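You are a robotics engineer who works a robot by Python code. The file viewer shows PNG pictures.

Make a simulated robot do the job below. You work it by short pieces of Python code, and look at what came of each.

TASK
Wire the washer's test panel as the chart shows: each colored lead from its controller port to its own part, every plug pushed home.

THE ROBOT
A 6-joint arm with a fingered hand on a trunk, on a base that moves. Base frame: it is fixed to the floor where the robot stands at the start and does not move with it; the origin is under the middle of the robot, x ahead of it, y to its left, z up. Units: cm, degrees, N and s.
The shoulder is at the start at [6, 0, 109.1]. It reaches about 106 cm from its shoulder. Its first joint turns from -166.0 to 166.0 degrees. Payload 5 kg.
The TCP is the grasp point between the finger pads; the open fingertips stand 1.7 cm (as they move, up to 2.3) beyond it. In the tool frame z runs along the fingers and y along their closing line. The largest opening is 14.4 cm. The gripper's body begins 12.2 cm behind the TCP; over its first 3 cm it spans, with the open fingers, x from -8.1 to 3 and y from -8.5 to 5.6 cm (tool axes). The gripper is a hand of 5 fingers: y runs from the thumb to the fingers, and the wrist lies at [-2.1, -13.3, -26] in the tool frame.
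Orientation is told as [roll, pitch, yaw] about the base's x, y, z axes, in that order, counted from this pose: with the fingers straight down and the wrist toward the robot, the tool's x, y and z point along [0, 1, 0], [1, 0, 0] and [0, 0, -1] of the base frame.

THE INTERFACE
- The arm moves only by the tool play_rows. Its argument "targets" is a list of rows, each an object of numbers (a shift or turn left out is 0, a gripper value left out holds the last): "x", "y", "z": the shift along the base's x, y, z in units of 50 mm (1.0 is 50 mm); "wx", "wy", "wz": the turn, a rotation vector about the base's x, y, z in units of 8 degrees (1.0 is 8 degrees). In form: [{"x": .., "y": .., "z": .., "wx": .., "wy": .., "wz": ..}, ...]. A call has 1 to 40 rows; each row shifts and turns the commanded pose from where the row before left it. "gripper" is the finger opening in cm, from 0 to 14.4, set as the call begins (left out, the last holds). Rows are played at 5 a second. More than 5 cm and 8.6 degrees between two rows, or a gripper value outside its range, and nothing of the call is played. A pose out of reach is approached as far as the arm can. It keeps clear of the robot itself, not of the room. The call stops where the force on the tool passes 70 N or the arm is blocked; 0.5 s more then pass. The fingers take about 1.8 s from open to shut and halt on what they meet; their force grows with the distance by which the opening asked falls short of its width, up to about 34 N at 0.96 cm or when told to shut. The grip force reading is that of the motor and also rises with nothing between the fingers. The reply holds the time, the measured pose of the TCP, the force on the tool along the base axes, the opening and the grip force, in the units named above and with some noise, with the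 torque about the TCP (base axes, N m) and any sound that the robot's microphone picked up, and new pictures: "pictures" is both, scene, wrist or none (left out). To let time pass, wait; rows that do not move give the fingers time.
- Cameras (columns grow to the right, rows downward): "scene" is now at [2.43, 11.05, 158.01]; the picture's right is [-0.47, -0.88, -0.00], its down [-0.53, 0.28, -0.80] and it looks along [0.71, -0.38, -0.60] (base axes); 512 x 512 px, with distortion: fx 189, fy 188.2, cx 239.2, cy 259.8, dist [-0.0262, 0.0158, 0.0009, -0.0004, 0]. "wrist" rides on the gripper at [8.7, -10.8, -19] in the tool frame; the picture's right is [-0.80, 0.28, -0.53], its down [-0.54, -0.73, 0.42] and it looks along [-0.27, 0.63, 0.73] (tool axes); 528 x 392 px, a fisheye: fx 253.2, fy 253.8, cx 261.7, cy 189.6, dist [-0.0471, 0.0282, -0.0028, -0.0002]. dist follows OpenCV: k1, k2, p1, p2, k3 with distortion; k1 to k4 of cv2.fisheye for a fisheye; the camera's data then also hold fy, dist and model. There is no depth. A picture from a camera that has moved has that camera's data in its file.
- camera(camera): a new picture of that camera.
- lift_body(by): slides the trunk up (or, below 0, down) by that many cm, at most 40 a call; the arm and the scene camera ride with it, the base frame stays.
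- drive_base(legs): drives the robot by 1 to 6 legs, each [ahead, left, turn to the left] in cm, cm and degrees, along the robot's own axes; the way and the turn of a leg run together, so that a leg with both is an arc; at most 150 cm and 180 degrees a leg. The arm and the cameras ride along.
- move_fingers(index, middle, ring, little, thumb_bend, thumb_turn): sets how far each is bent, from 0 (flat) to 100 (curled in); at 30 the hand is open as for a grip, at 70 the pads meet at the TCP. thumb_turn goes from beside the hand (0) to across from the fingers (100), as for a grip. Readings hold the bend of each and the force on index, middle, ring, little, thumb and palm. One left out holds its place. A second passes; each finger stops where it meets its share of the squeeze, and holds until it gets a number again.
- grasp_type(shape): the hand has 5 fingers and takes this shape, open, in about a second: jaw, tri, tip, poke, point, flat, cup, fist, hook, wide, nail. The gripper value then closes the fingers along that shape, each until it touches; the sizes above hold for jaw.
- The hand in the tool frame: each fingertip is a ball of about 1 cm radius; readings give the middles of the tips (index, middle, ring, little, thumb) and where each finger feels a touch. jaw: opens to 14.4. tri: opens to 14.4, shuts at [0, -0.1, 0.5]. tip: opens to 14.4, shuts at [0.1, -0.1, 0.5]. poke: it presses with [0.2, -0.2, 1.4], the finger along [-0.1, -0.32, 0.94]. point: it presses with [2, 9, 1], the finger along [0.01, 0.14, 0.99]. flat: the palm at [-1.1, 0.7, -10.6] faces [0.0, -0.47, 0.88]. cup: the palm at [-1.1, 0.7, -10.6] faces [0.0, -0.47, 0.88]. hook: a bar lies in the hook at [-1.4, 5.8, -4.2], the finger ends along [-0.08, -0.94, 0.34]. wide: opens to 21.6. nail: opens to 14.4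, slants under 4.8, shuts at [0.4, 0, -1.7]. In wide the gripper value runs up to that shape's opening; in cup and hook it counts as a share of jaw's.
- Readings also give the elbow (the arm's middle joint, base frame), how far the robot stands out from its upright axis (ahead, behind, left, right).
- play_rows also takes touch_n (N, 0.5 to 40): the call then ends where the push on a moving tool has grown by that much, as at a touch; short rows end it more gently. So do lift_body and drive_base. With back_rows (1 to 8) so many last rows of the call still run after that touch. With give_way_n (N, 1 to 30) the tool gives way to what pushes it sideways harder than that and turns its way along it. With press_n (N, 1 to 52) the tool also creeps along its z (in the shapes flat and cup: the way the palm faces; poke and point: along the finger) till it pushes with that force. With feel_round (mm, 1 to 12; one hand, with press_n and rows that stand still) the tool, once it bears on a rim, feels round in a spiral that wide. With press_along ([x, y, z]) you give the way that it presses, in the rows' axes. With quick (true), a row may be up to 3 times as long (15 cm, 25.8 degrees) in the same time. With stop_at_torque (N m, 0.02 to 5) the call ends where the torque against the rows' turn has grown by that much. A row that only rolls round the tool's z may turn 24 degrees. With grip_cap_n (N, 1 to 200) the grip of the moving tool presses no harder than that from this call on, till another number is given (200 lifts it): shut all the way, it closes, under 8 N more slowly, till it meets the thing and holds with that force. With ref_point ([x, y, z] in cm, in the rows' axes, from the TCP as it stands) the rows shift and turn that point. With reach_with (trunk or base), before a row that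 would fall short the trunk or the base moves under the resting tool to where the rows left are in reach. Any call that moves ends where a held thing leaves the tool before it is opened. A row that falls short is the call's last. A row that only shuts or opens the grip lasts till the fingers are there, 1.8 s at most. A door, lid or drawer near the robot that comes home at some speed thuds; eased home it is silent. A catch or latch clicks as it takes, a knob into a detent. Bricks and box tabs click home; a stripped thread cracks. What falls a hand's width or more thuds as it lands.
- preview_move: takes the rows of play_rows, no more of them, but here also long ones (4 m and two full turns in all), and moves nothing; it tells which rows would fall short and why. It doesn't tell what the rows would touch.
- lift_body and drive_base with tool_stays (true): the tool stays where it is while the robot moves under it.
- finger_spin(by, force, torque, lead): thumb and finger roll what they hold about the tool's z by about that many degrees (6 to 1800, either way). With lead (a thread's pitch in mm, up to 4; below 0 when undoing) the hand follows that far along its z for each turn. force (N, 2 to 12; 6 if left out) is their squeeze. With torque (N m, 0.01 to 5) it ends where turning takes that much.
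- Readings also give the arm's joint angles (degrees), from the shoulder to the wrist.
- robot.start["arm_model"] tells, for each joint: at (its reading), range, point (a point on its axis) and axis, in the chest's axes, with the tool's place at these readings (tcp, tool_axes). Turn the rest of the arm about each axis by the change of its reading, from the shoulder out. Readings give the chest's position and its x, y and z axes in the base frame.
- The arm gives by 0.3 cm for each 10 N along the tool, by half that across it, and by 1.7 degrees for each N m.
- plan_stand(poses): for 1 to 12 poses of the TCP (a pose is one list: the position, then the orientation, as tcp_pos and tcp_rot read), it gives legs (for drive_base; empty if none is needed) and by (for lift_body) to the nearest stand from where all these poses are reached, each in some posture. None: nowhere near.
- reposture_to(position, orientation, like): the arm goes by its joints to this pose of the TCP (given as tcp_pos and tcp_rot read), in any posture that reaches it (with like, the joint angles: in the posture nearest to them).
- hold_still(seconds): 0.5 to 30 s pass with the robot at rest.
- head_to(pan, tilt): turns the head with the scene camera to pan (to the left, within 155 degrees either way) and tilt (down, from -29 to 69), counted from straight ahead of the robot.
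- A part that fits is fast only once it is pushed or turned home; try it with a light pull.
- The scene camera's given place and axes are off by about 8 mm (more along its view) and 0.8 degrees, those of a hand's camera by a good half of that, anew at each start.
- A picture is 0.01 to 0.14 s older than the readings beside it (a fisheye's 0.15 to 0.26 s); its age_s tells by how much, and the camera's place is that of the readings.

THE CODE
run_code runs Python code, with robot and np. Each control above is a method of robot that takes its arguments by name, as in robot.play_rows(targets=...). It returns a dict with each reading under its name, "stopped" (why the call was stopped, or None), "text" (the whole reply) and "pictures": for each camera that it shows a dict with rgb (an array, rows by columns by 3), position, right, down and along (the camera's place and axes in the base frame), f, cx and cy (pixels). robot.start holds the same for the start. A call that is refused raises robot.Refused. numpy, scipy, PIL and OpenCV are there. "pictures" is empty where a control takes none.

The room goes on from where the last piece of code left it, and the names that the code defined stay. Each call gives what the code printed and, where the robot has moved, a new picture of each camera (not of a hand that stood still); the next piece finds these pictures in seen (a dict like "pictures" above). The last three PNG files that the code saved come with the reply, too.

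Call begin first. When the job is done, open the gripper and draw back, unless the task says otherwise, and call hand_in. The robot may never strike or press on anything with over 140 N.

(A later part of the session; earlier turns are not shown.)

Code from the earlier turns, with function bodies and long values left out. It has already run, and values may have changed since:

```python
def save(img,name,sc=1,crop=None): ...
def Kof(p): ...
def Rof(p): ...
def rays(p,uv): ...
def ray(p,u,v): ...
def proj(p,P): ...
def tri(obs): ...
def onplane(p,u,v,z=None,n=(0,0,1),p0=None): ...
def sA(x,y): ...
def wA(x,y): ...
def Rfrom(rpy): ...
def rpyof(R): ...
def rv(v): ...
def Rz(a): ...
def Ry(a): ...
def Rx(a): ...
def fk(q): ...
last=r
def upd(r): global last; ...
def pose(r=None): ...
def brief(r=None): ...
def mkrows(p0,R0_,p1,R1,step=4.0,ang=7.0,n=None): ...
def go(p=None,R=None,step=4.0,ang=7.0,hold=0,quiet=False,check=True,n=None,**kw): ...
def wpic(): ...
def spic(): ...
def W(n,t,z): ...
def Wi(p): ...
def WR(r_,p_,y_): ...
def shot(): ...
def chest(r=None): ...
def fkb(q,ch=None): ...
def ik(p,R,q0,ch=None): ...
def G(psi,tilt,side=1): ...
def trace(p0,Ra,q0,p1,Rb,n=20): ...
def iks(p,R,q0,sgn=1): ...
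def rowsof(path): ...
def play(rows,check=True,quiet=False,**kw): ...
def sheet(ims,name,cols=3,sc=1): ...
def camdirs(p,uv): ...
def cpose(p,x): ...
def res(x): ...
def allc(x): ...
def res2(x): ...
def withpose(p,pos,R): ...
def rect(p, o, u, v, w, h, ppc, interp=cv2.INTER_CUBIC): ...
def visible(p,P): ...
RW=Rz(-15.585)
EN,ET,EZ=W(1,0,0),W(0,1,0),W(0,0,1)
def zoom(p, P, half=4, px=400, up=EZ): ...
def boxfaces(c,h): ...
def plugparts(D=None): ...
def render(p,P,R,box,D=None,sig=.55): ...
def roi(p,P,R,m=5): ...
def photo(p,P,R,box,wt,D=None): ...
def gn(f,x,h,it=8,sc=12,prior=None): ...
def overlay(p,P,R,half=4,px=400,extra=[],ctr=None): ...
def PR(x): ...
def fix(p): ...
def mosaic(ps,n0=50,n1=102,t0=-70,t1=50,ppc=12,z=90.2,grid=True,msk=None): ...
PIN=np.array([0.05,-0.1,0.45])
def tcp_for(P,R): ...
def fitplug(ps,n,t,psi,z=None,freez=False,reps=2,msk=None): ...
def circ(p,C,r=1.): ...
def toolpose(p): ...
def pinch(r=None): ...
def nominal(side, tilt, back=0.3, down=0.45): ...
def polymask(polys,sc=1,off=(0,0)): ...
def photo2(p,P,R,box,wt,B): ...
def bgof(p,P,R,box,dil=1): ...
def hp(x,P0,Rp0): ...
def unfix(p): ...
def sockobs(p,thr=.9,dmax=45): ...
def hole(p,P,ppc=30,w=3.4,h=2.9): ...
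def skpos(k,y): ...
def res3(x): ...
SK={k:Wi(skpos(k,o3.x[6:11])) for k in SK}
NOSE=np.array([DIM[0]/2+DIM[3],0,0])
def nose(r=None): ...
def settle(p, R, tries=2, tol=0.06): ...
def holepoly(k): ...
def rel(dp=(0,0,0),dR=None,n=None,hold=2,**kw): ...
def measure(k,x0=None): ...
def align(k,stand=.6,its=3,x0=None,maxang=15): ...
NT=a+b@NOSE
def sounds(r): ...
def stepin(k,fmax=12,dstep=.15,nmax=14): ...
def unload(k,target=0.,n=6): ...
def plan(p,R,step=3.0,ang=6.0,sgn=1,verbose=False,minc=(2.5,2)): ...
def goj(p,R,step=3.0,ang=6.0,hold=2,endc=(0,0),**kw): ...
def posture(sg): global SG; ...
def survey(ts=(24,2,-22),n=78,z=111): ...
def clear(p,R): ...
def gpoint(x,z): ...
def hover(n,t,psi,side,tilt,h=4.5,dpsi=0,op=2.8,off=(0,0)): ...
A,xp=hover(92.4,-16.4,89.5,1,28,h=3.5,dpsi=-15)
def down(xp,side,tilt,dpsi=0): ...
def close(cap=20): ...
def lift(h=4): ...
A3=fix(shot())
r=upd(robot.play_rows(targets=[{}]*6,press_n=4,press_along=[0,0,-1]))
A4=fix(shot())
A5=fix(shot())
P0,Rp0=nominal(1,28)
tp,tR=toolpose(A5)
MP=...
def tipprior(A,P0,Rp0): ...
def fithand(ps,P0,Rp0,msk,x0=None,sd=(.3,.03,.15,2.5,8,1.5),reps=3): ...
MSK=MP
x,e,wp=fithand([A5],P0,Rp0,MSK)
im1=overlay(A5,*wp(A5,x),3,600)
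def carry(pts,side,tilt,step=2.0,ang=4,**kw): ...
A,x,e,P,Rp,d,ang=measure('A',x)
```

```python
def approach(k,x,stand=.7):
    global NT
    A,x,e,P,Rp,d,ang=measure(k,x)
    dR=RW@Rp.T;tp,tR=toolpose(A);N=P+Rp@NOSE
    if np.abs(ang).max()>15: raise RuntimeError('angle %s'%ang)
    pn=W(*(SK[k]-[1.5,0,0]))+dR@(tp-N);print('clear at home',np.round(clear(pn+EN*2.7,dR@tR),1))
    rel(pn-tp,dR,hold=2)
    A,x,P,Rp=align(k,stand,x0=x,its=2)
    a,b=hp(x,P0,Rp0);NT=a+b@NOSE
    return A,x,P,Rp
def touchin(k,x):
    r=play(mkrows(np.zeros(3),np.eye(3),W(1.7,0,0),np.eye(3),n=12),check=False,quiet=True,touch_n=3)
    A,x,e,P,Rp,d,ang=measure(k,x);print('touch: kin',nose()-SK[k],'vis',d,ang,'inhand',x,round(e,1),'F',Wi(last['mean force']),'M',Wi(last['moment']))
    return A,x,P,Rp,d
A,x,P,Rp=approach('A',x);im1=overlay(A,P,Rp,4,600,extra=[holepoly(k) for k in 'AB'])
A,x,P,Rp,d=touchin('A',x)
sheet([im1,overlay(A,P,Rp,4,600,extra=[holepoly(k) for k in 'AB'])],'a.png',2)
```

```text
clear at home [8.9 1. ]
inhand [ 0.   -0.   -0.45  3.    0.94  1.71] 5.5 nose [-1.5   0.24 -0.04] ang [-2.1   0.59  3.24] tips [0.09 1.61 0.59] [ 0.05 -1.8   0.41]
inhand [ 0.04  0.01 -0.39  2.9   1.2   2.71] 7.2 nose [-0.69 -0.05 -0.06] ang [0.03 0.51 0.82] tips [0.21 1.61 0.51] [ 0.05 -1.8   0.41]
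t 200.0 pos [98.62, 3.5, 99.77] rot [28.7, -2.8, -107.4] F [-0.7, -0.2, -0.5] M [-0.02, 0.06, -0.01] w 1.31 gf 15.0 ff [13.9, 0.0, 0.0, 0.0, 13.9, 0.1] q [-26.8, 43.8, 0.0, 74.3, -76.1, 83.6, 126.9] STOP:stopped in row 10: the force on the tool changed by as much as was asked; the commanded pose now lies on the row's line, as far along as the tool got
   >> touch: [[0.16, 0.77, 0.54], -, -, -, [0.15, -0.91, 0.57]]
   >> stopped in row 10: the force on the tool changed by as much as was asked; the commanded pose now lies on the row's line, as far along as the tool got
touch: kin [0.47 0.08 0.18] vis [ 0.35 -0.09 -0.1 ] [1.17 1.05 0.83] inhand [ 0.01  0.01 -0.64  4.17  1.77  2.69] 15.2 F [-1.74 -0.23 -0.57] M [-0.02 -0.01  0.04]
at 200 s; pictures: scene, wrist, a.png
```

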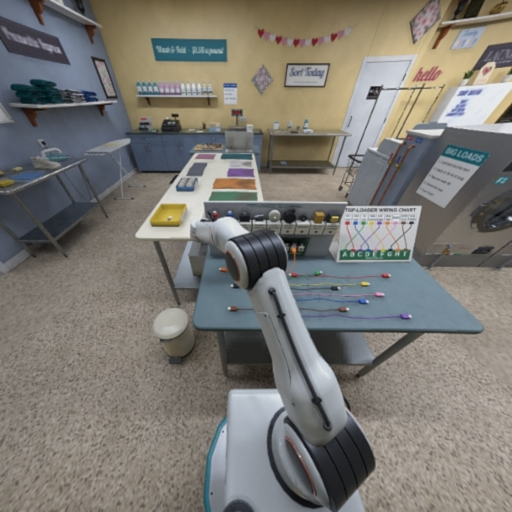

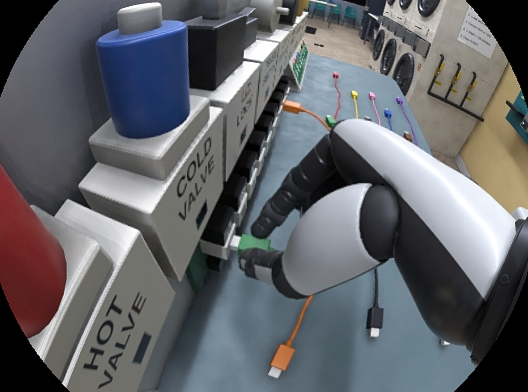

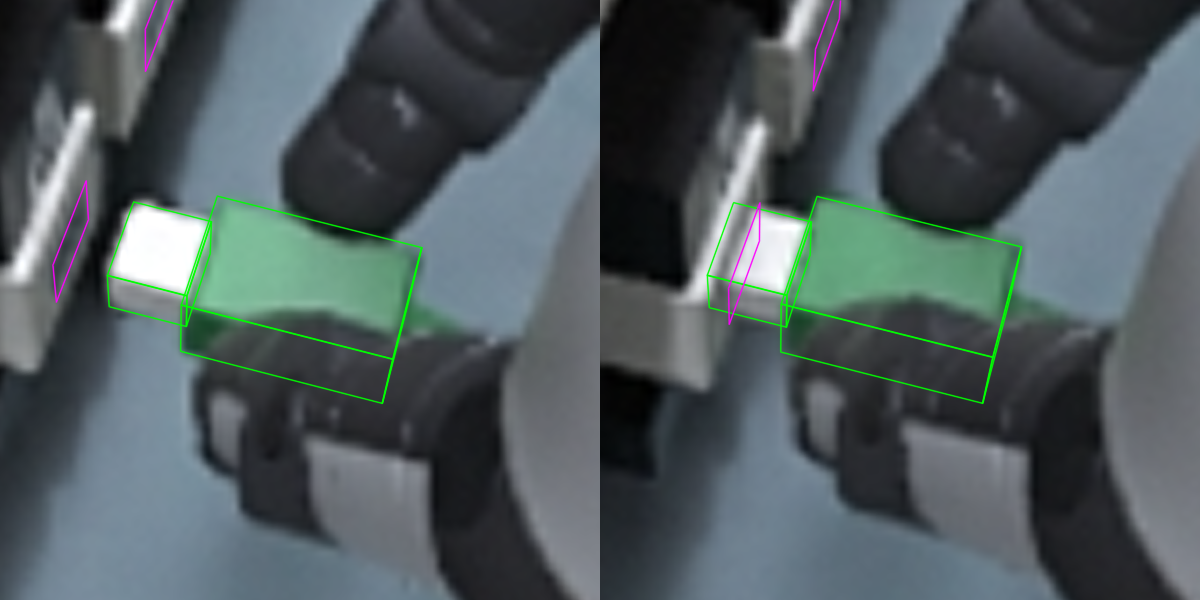

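```python
def stepin(k,fmax=19,dstep=.15,nmax=16,verbose=True):
    F=Wi(last.get('mean force',last['contact_force']));snap=False;log=[]
    for i in range(nmax):
        lat=np.clip(F[1:]*.04,-.08,.08)
        r=rel(W(dstep,*lat),n=1,hold=2);F=Wi(r['mean force']);sn=sounds(r)
        snap=snap or any('snap' in a or 'click' in a for a in sn)
        log.append('%.2f:(%.0f,%.0f,%.0f)%s'%(nose()[0]-SK[k][0],*F,''.join(sn)))
        if -F[0]>fmax or r['stopped'] or (snap and -F[0]>15) or r['width']<.6: break
    print(' '.join(log));print('snap',snap,'tips',r['fingertips'][0],r['fingertips'][4],'M',Wi(r['moment']),'w',r['width']);return snap
sn=stepin('A')
A=fix(shot());save(overlay(A,W(*SK['A'])-EN*1.4,RW,4,600),'a.png')
```

```text
0.51:(-3,-0,0) 0.63:(-5,-0,0) 0.62:(-6,-0,1) 0.85:(-7,-1,1) 0.90:(-9,-0,1) 0.85:(-11,-1,1) 1.01:(-12,0,0) 1.04:(-16,-1,1) 1.14:(-16,0,0) 1.46:(-16,-1,0) 1.53:(-14,1,1) 1.56:(-17,0,1) 1.68:(-16,-0,1) 2.05:(-13,2,4) 2.06:(-17,-1,4) 2.07:(-21,-0,2)
snap False tips [0.21, 0.8, 0.43] [-0.11, -0.87, 0.08] M [ 0.06  0.22 -0.16] w 1.05
at 213 s; pictures: scene, wrist, a.png
```

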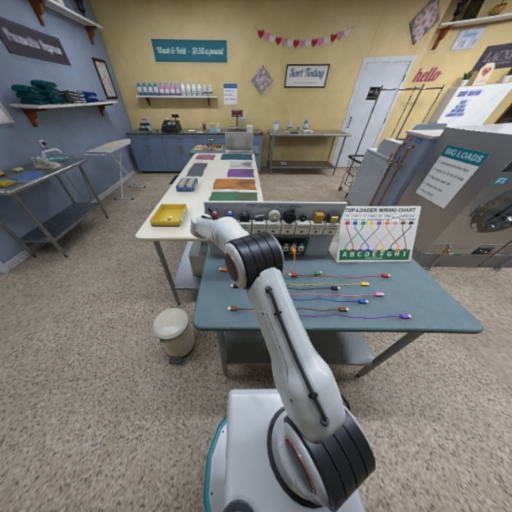

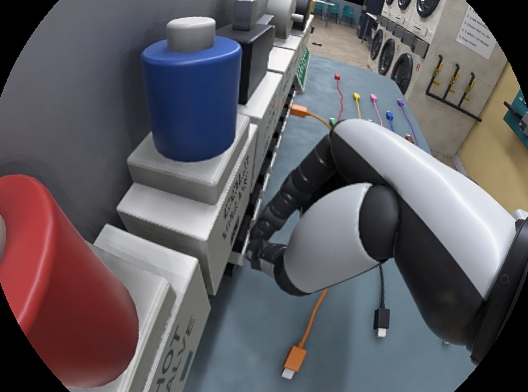

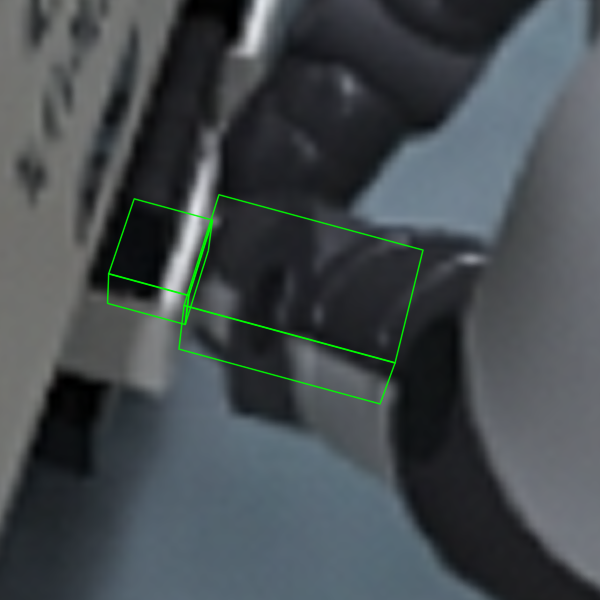

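```python
rel(W(-1.0,0,.3));brief()
A1=fix(shot())
rel(W(-3,0,3));brief()
A=fix(shot());sheet([overlay(a,W(*SK['A'])-EN*1.4,None,7,700) for a in (A1,A)],'a.png',2)
```

```text
t 214.1 pos [100.07, 3.08, 100.31] rot [28.7, -2.8, -107.6] F [-0.54, 0.21, -2.63] M [0.01, 0.02, -0.06] w 1.02 gf 20.3 ff [14.3, 0.1, 0.0, 0.1, 12.8, 0.1] q [-26.3, 45.5, 0.0, 70.2, -76.0, 84.9, 124.3] 
   >> touch: [[-0.11, 0.58, 0.94], -, -, -, [-0.51, -0.49, 0.77]]
t 215.6 pos [99.18, 3.29, 101.61] rot [28.9, -2.9, -107.5] F [1.1, 0.7, 0.3] M [-0.03, 0.04, 0.0] w 0.02 gf 8.5 ff [0.1, 0.0, 0.0, 0.0, 0.0, 0.1] q [-26.6, 43.4, 0.0, 72.3, -76.2, 85.2, 124.4] STOP:stopped in row 3: the held thing left the tool; the commanded pose is now the measured one
   >> stopped in row 3: the held thing left the tool; the commanded pose is now the measured one
t 215.6 pos [99.18, 3.29, 101.61] rot [28.9, -2.9, -107.5] F [1.1, 0.7, 0.3] M [-0.03, 0.04, 0.0] w 0.02 gf 8.5 ff [0.1, 0.0, 0.0, 0.0, 0.0, 0.1] q [-26.6, 43.4, 0.0, 72.3, -76.2, 85.2, 124.4] STOP:stopped in row 3: the held thing left the tool; the commanded pose is now the measured one
   >> stopped in row 3: the held thing left the tool; the commanded pose is now the measured one
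at 216 s; pictures: scene, wrist, a.png
```

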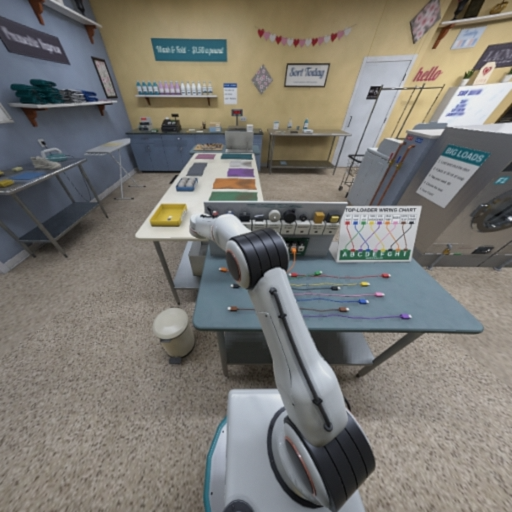

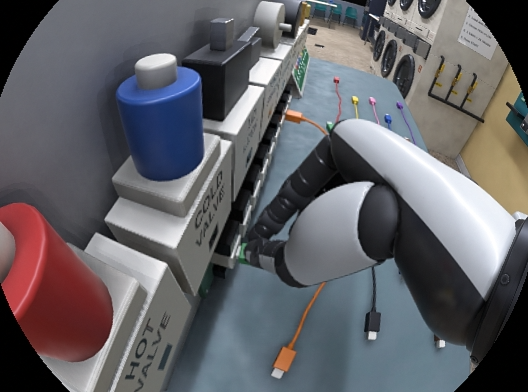

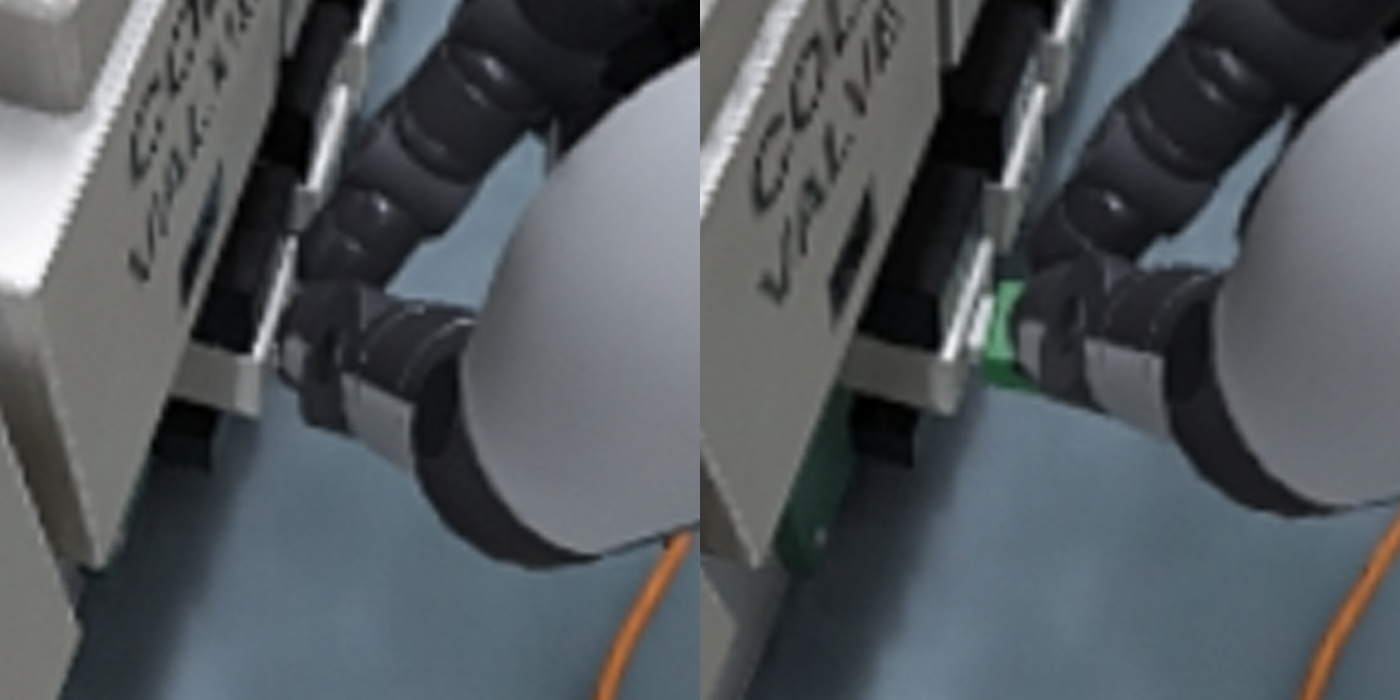

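```python
rel(W(-1.5,0,1.0))
r=upd(robot.play_rows(targets=[{}]*4,gripper=2.8))
R=G(0,32,1);go(tcp_for(W(91,29.0,102),R),R,step=1.5,ang=3,hold=3)
A=fix(shot())
def fitfree(ps,P,R,msk,sd=(.5,.05,.05,3,6,4),reps=3):
    x=np.zeros(6)
    for rep in range(reps):
        Bx=[roi(p,*hp(x,P,R),m=5) for p in ps];Wt=[(msk[b[1]:b[3],b[0]:b[2]]>200)*1. for b in Bx];Bg=[bgof(p,*hp(x,P,R),b) for p,b in zip(ps,Bx)]
        x,e=gn(lambda x:np.concatenate([photo2(p,*hp(x,P,R),b,w,g) for p,b,w,g in zip(ps,Bx,Wt,Bg)]),x,[.04,.04,.04,2,2,2],6,prior=(np.zeros(6),sd))
    return x,e
save(overlay(A,W(*SK['A'])-EN*1.4,RW,4,800,extra=[holepoly(k) for k in 'AB']),'a.png')
```

```text
t 220.1 pos [95.05, 3.71, 102.47] rot [31.7, 0.1, -105.6] F [-0.21, 0.08, -0.33] M [0.01, 0.04, -0.01] w 2.71 gf 0.0 ff [0.0, 0.0, 0.0, 0.0, 0.0, 0.0] q [-27.1, 33.3, 0.0, 87.7, -75.0, 76.3, 134.4]
at 221 s; pictures: scene, wrist, a.png
```

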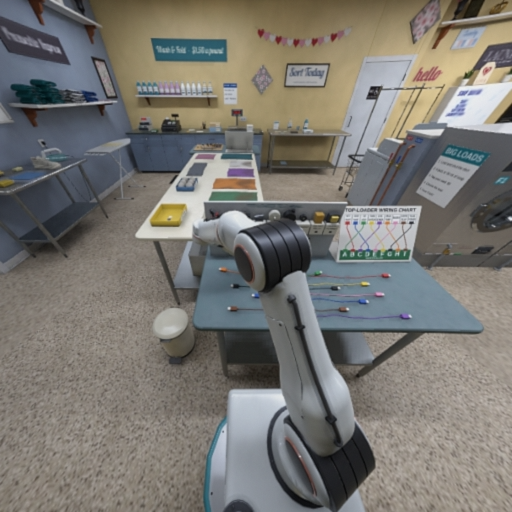

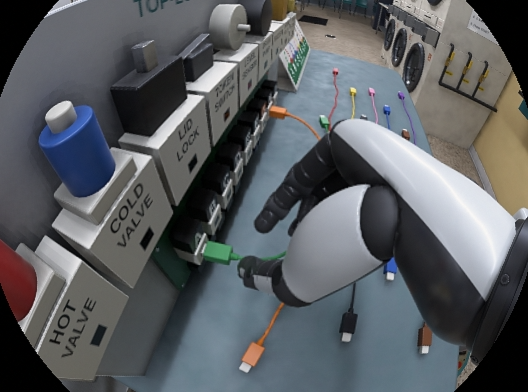

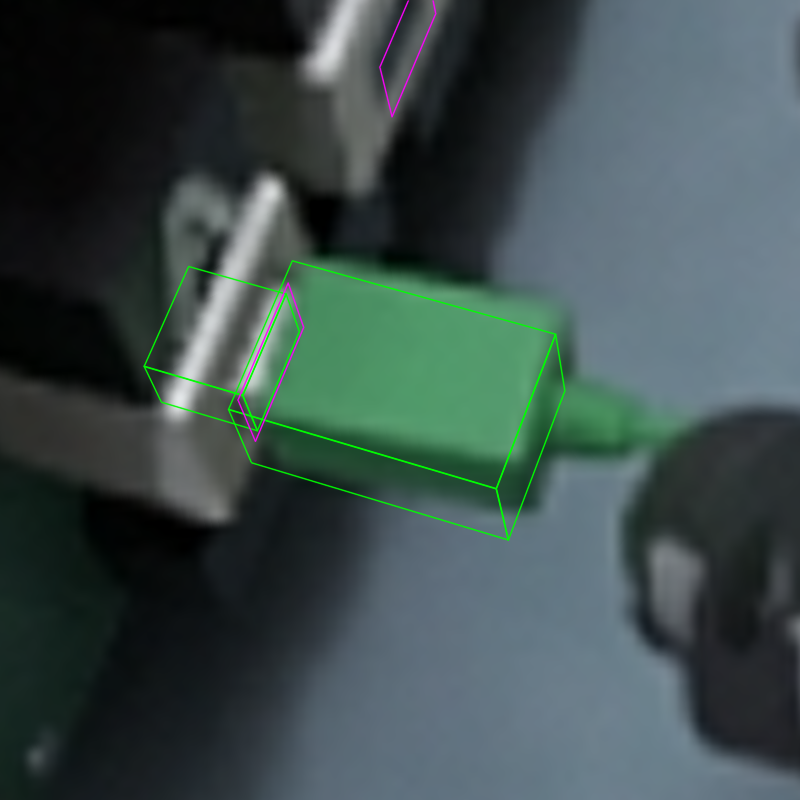

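```python
def regrip(k,out=.3,side=1,tilt=32,dt=0.,op=2.8,dz=0.,back=.45):
    global NT
    R=G(0,tilt,side);Pp=SK[k]+[-out-1.4-back,dt,dz]
    go(tcp_for(W(*(Pp+[-.3,0,2.3])),R),R,step=1.5,ang=3,hold=2,quiet=True,gripper=op)
    d=W(*(Pp+[0,0,2.2]-pinch()));rel(d)
    r=play(mkrows(np.zeros(3),np.eye(3),W(*(Pp-pinch())),np.eye(3),n=6)+[{}]*2,check=False,quiet=True,touch_n=3)
    print('around',pinch()-Pp,r['finger forces'],Wi(r['contact_force']))
    NT=PIN+R.T@EN*(1.4+back+1.2)
regrip('A',dt=-.12)
A=fix(shot());im1=overlay(A,W(*SK['A'])-EN*1.7,RW,4,600)
close(25);brief()
A=fix(shot());sheet([im1,overlay(A,W(*SK['A'])-EN*1.7,RW,4,600)],'a.png',2)
```

```text
around [-0.11  0.11 -0.04] [0.1, 0.0, 0.0, 0.0, 0.0, 0.0] [ 1.26 -0.06  0.3 ]
closed [94.55 29.83 98.53] 1.04 [24.8, 0.1, 0.1, 0.0, 24.4, 0.0] [[0.15, 0.87, 0.56], None, None, None, [-0.15, -0.97, 0.36]] [ 0.43 -0.5   0.17]
t 226.6 pos [98.79, 3.31, 98.88] rot [32.4, 0.0, -105.4] F [0.28, -0.6, 0.17] M [-0.02, -0.09, 0.0] w 1.04 gf 25.4 ff [24.8, 0.1, 0.1, 0.0, 24.4, 0.0] q [-26.2, 41.2, 0.0, 80.5, -75.6, 74.8, 135.5] 
   >> touch: [[0.15, 0.87, 0.56], -, -, -, [-0.15, -0.97, 0.36]]
at 227 s; pictures: scene, wrist, a.png
```

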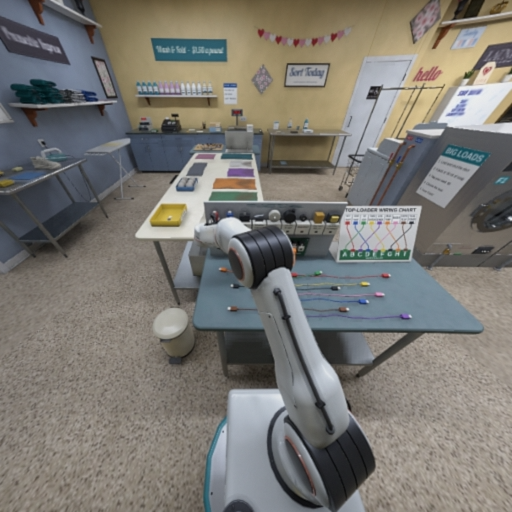

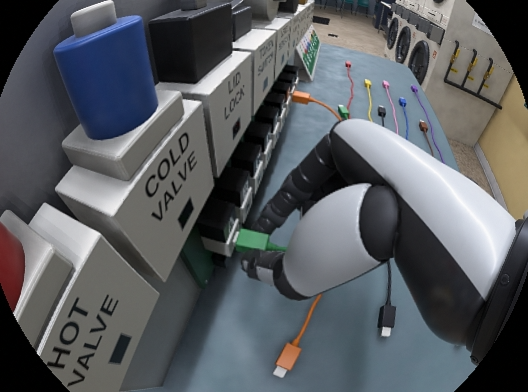

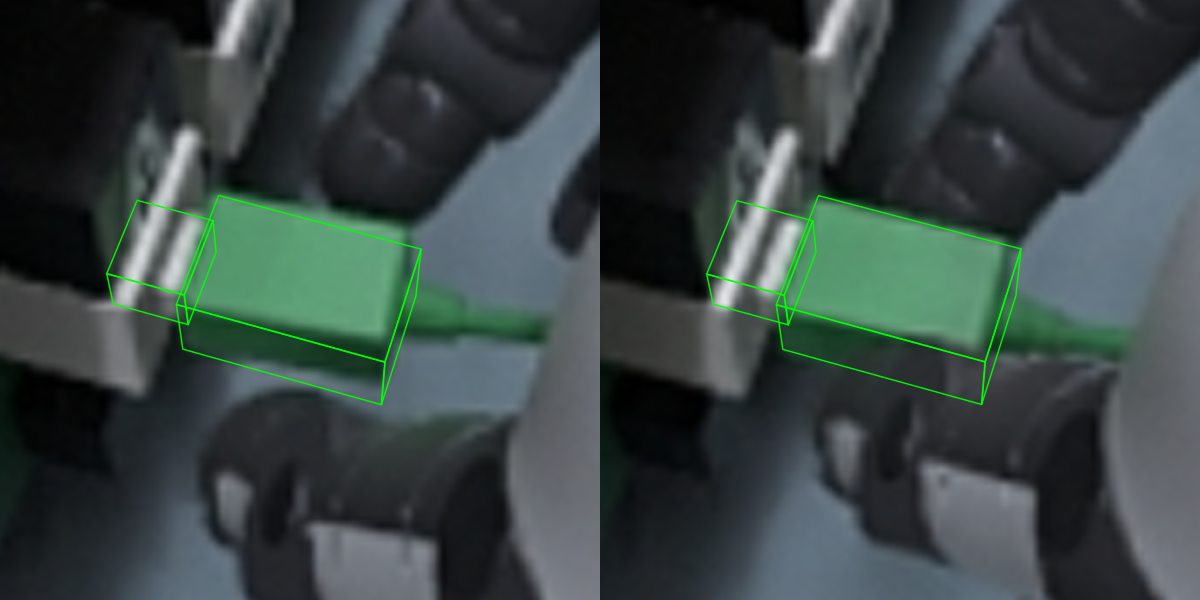

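```python
r=upd(robot.hold_still(seconds=.5));brief();print(pinch())
sn=stepin('A',fmax=22,nmax=10)
A=fix(shot());save(overlay(A,W(*SK['A'])-EN*1.4,RW,4,600),'a.png')
```

```text
t 227.6 pos [98.77, 3.32, 98.87] rot [32.4, 0.0, -105.4] F [1.99, -0.74, 0.68] M [-0.05, 0.02, 0.02] w 1.04 gf 24.9 ff [24.2, 0.0, 0.1, 0.0, 24.3, 0.0] q [-26.2, 41.1, 0.0, 80.6, -75.6, 74.7, 135.5] 
   >> touch: [[0.09, 0.82, 0.6], -, -, -, [0.07, -0.96, 0.41]]
[94.53 29.84 98.52]
0.91:(1,-0,1) 0.97:(-4,-1,0) 0.91:(-7,0,1) 0.96:(-10,-0,-1)heard: snap 0.98:(-13,-1,0) 1.83:(-0,-1,3) 1.84:(-1,-1,3) 1.93:(-5,-1,2) 1.98:(-6,-0,2) 2.00:(-7,-1,1)
snap True tips [0.45, 1.34, 0.64] [-1.09, -1.71, 0.2] M [ 0.16  0.   -0.23] w 1.01
at 237 s; pictures: scene, wrist, a.png
```

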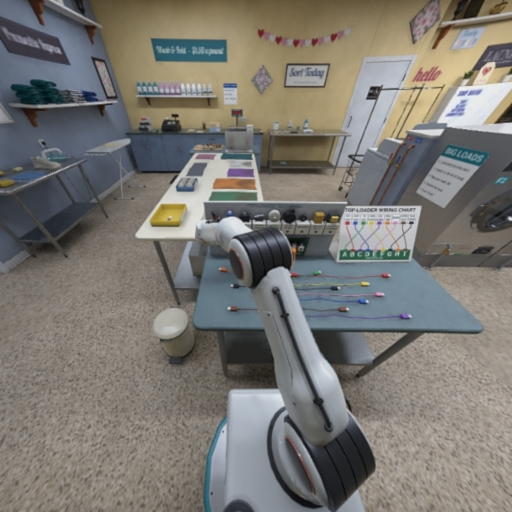

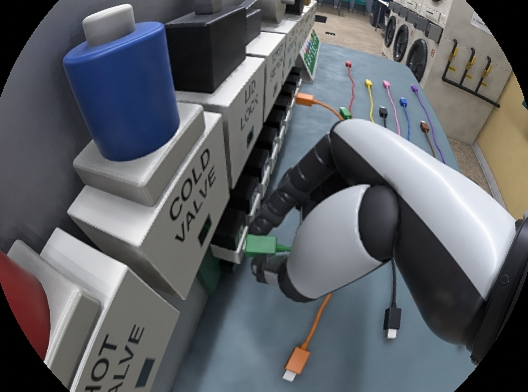

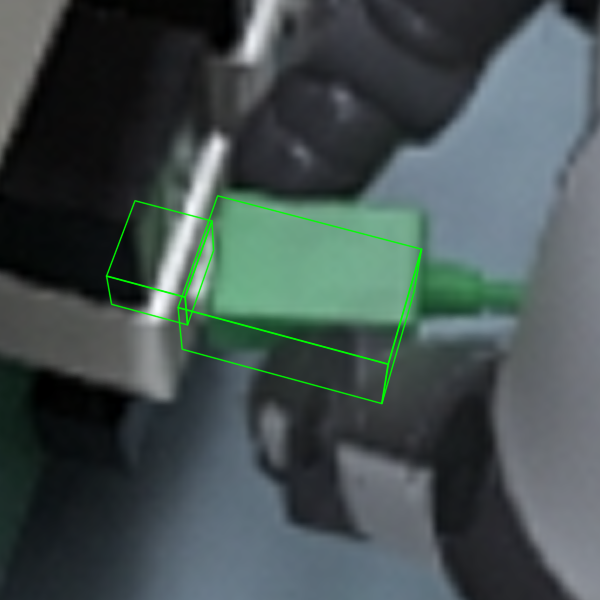

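```python
r=upd(robot.play_rows(targets=[{}]*4,gripper=2.8));brief()
rel(W(-1.5,0,2));brief()
R=G(0,32,1);go(tcp_for(W(91,29.0,102),R),R,step=1.5,ang=3,hold=3)
A=fix(shot())
save(overlay(A,W(*SK['A'])-EN*1.4,RW,4,800,extra=[holepoly(k) for k in 'AB']),'a.png')
```

```text
t 239.9 pos [99.6, 2.63, 98.95] rot [32.0, 0.6, -106.7] F [-0.2, 0.25, 0.04] M [0.0, 0.02, 0.0] w 3.07 gf 0.1 ff [0.0, 0.0, 0.0, 0.0, 0.1, 0.1] q [-25.4, 42.7, 0.0, 77.2, -74.5, 76.2, 133.3] 
t 241.1 pos [98.65, 3.05, 101.16] rot [32.4, 0.0, -105.6] F [-0.26, 0.04, 0.38] M [0.02, -0.01, -0.02] w 3.06 gf 0.1 ff [0.1, 0.0, 0.0, 0.0, 0.0, 0.0] q [-26.0, 39.2, 0.0, 80.3, -75.3, 76.4, 132.9] 
t 242.3 pos [95.1, 3.42, 102.26] rot [31.8, 0.0, -105.6] F [-0.51, 0.28, 0.26] M [0.0, -0.01, 0.03] w 3.06 gf 0.0 ff [0.1, 0.1, 0.0, 0.1, 0.0, 0.0] q [-27.0, 33.5, 0.0, 87.8, -75.3, 76.2, 134.8]
at 243 s; pictures: scene, wrist, a.png
```

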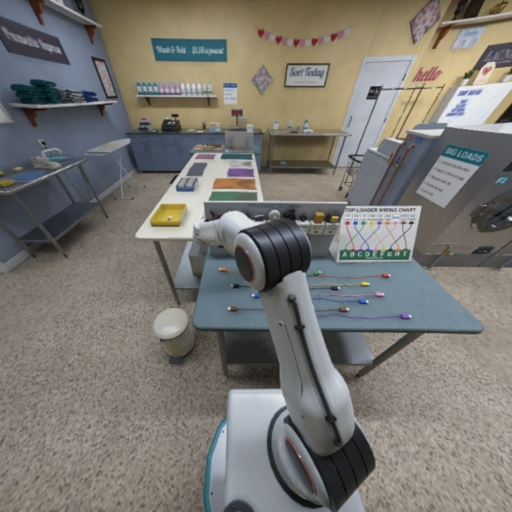

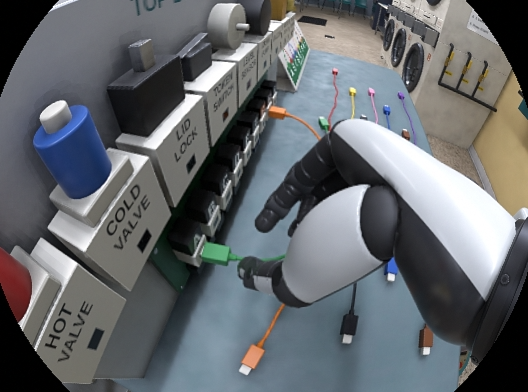

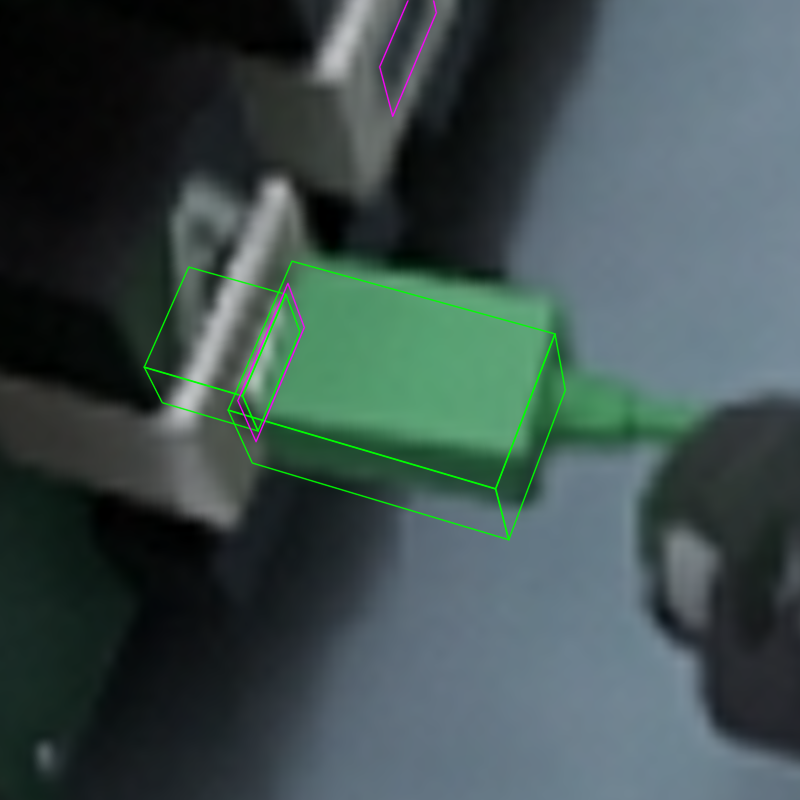

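```python
def stepin(k,fmax=16,dstep=.13,nmax=16,after=1):
    F=Wi(last.get('mean force',last['contact_force']));snap=False;log=[];x0=np.array(last['fingertips'][4])[0]-np.array(last['fingertips'][0])[0];na=0
    for i in range(nmax):
        lat=np.clip(F[1:]*.04,-.08,.08)
        r=rel(W(dstep,*lat),n=1,hold=2);F=Wi(r['mean force']);sn=sounds(r)
        snap=snap or any('snap' in a or 'click' in a for a in sn);na+=snap
        dx=r['fingertips'][4][0]-r['fingertips'][0][0]
        log.append('%.2f:(%.0f,%.0f,%.0f|%.1f)%s'%(nose()[0]-SK[k][0],*F,dx,''.join(sn)))
        if -F[0]>fmax or r['stopped'] or (na>after) or (snap and -F[0]>12.5) or r['width']<.6 or abs(dx-x0)>.6: break
    print(' '.join(log));print('snap',snap,'tips',r['fingertips'][0],r['fingertips'][4],'M',Wi(r['moment']),'w',r['width'],r['finger forces'][0]);return snap
R=G(0,50,1);print(iks(tcp_for(W(95,29.9,98.4),R),R,last['joint angles']))
goj(tcp_for(W(91,29.8,103),R),R,step=1.5,ang=3)
regrip('A',out=.15,tilt=50,dt=-.15)
close(20);brief()
A=fix(shot());im1=overlay(A,W(*SK['A'])-EN*1.4,RW,4,600)
sn=stepin('A',fmax=15,nmax=8)
A=fix(shot());sheet([im1,overlay(A,W(*SK['A'])-EN*1.4,RW,4,600)],'a.png',2)
```

```text
[-28.52  40.18   0.    92.06 -93.94  68.81 167.96]
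t 244.8 pos [95.1, 4.32, 103.21] rot [50.1, 0.0, -105.5] F [-0.24, -0.2, 0.32] M [0.0, -0.02, 0.02] w 3.06 gf 0.1 ff [0.1, 0.0, 0.1, 0.1, 0.1, 0.1] q [-30.7, 30.9, 0.0, 99.9, -92.9, 71.1, 166.2] 
around [ 0.03  0.04 -0.05] [0.0, 0.1, 0.0, 0.1, 0.0, 0.1] [-0.04 -0.22  0.3 ]
closed [94.69 29.75 98.32] 1.24 [18.5, 0.0, 0.0, 0.0, 17.8, 0.0] [[0.05, 0.92, 0.49], None, None, None, [0.15, -0.86, 0.45]] [-0.07 -0.29  0.04]
t 250.7 pos [98.81, 3.22, 98.57] rot [50.0, 0.0, -105.5] F [-0.15, -0.26, 0.04] M [0.0, -0.01, 0.02] w 1.24 gf 20.3 ff [18.5, 0.0, 0.0, 0.0, 17.8, 0.0] q [-28.6, 39.3, 0.0, 93.5, -94.3, 68.7, 168.7] 
   >> touch: [[0.05, 0.92, 0.49], -, -, -, [0.15, -0.86, 0.45]]
1.11:(-2,-0,0|-0.1) 1.13:(-5,-1,-0|-0.1) 1.11:(-10,-1,-0|-0.2) 1.15:(-11,-0,0|-0.2) 1.19:(-15,-0,-0|-0.3)
snap False tips [0.09, 1.53, 0.62] [-0.17, -1.68, 0.32] M [ 0.02  0.08 -0.02] w 1.22 18.7
at 255 s; pictures: scene, wrist, a.png
```

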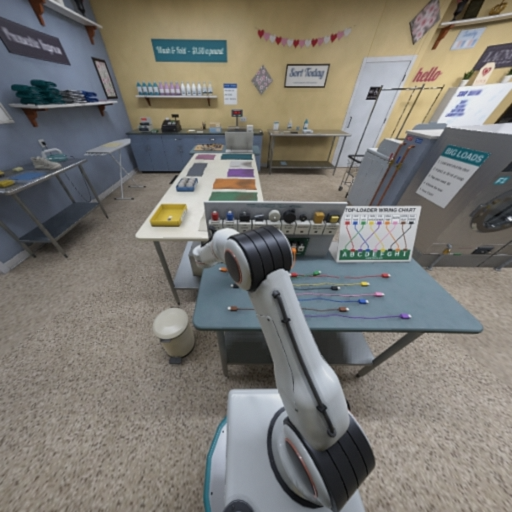

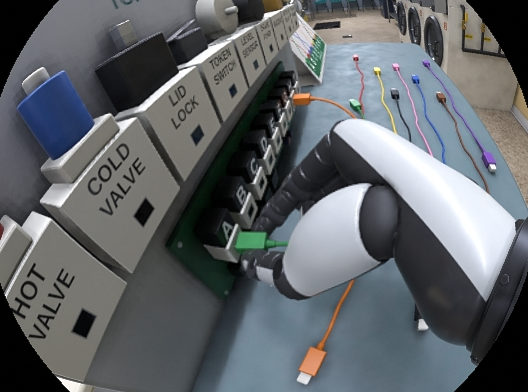

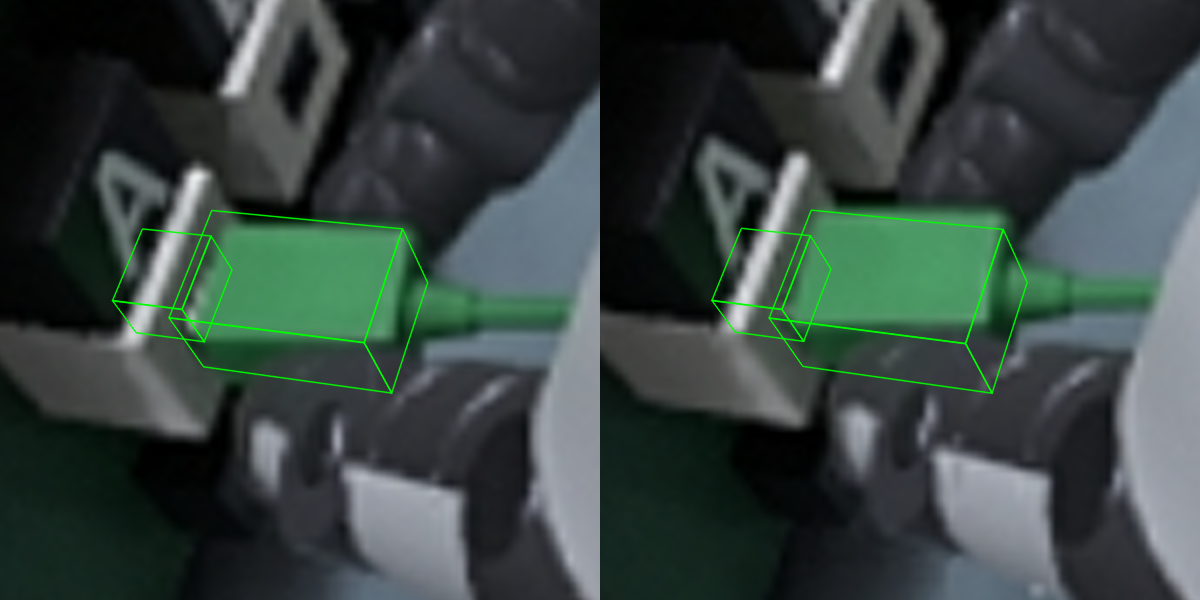

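```python
for i in range(3):
    r=rel(W(0,.1,0),n=1);print(nose()-SK['A'],Wi(r['mean force']),sounds(r))
A=fix(shot());im1=overlay(A,W(*SK['A'])-EN*1.4,RW,4,600)
unload('A',5,n=8)
A=fix(shot());im2=overlay(A,W(*SK['A'])-EN*1.4,RW,4,600)
unload('A',-8,n=8);unload('A',0)
sheet([im1,im2],'a.png',2)
```

```text
[ 1.18 -0.16  0.08] [-13.49   0.7    0.16] []
[ 1.15 -0.1   0.03] [-15.6   -0.65   0.07] []
[ 1.17 -0.06  0.03] [-15.82  -0.68  -0.2 ] []
unload [ 0.91 -0.1   0.03] [ 4.53  0.25 -0.65] []
unload [ 1.19 -0.11  0.06] [-8.09 -0.17 -0.15] []
unload [ 1.11 -0.11  0.09] [ 0.73 -0.04 -0.11] []
at 268 s; pictures: scene, wrist, a.png
```

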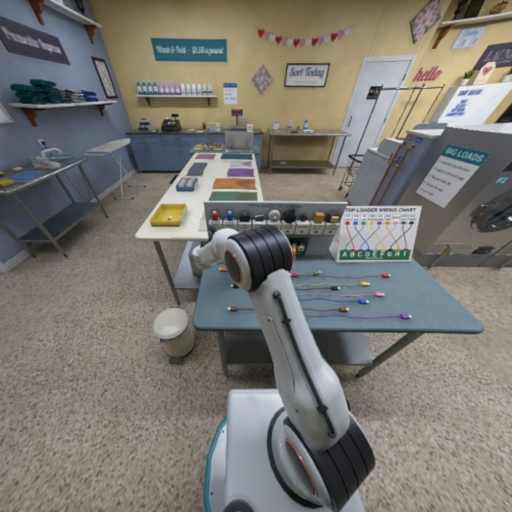

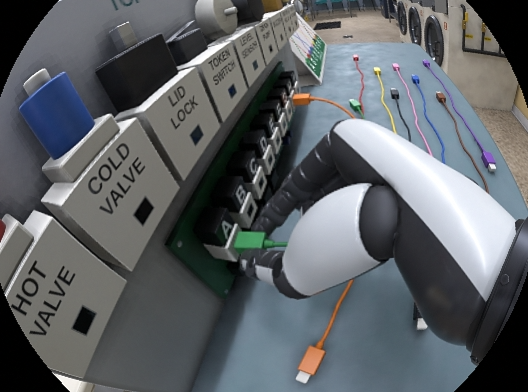

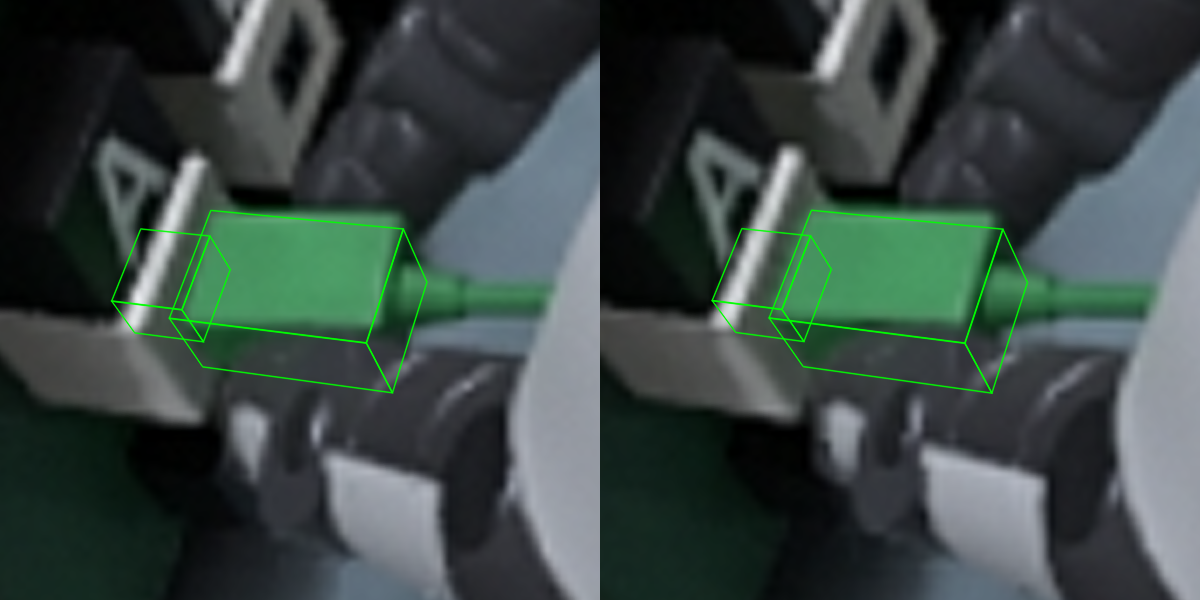

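```python
def release(op=2.7):
    r=upd(robot.play_rows(targets=[{}]*4,gripper=op))
    rel(W(-.7,0,2));rel(W(-3,0,3))
    print('released',pinch(),last['width'],Wi(last['mean force']))
release()
A=fix(shot());save(overlay(A,W(*SK['A'])-EN*1.4,RW,4,600),'b.png')
rel(W(-6,0,5))
SV=survey((26,2,-22));save(mosaic(SV,z=90.4),'a.png')
```

```text
released [ 91.03  29.68 103.49] 2.58 [ 0.2  -0.17  0.09]
at 288 s; pictures: scene, wrist, b.png, a.png
```

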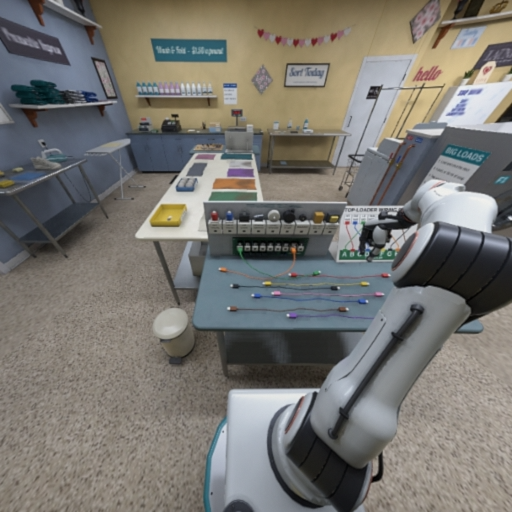

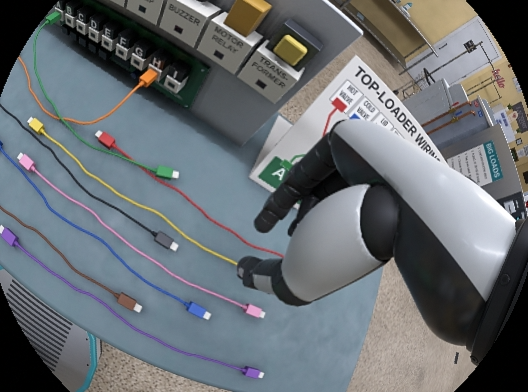

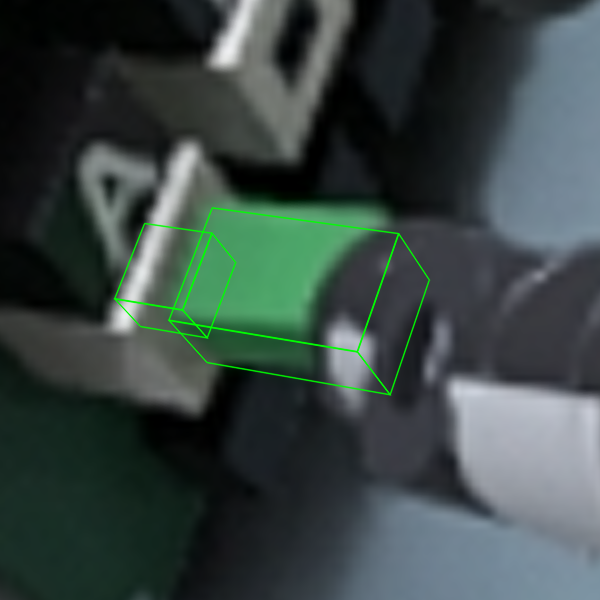

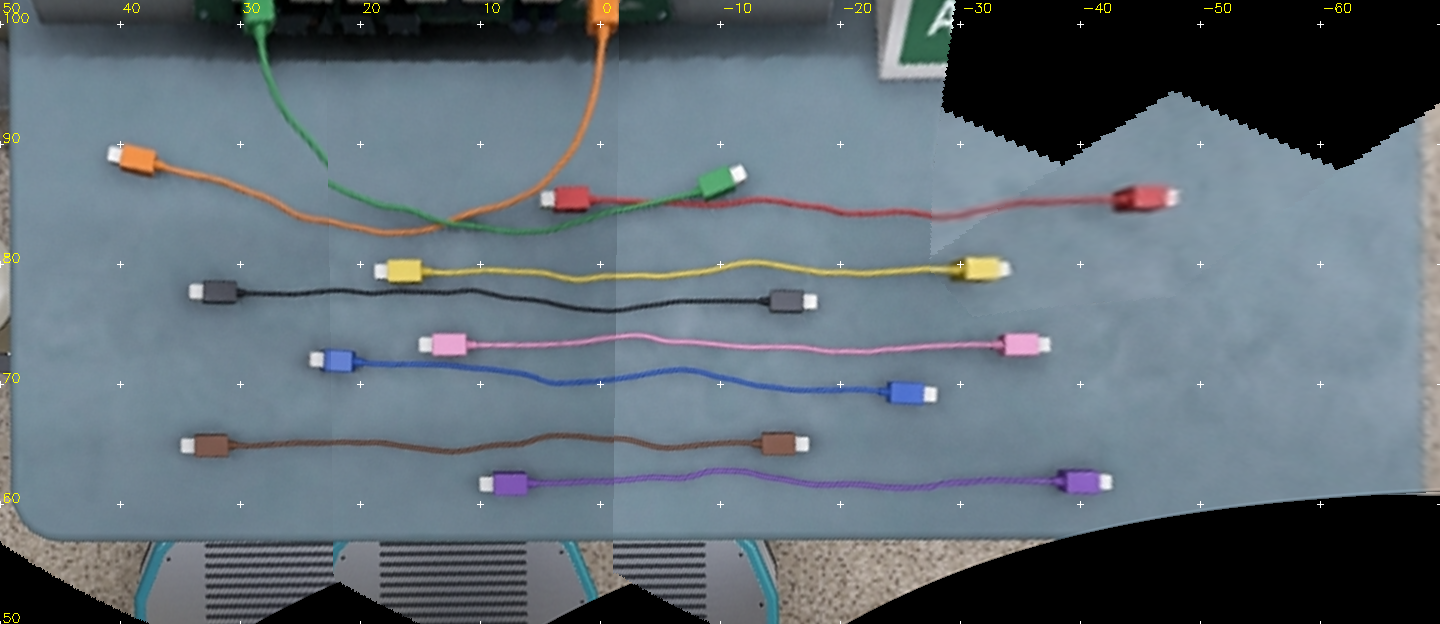

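```python
r=upd(robot.grasp_type(shape='nail'))
ims=[]
for g in (4,2.8,1.7):
    r=upd(robot.play_rows(targets=[{}]*8,gripper=g));print(g,r['width'],r['fingertips'],r['bend'])
    A=fix(shot());ims.append(overlay(A,toolpose(A)[0],None,5,500))
sheet(ims,'a.png',3)
```

```text
4 4.01 [[0.21, 2.92, -1.6], [-1.21, -0.59, -6.74], [-3.59, -0.99, -7.93], [-5.08, -1.25, -8.76], [0.16, -3.19, -1.8]] [70.0, 93.0, 95.0, 96.0, 48.0, 100.0]
2.8 2.77 [[0.28, 2.44, -1.59], [-1.21, -0.59, -6.74], [-3.59, -0.97, -7.8], [-5.19, -1.27, -8.77], [0.25, -2.44, -1.76]] [71.0, 93.0, 95.0, 96.0, 48.0, 100.0]
1.7 1.67 [[0.39, 1.96, -1.57], [-1.19, -0.64, -6.68], [-3.45, -1.02, -7.84], [-5.19, -1.27, -8.77], [0.28, -2.04, -1.8]] [73.0, 93.0, 95.0, 96.0, 50.0, 100.0]
at 299 s; pictures: scene, wrist, a.png
```

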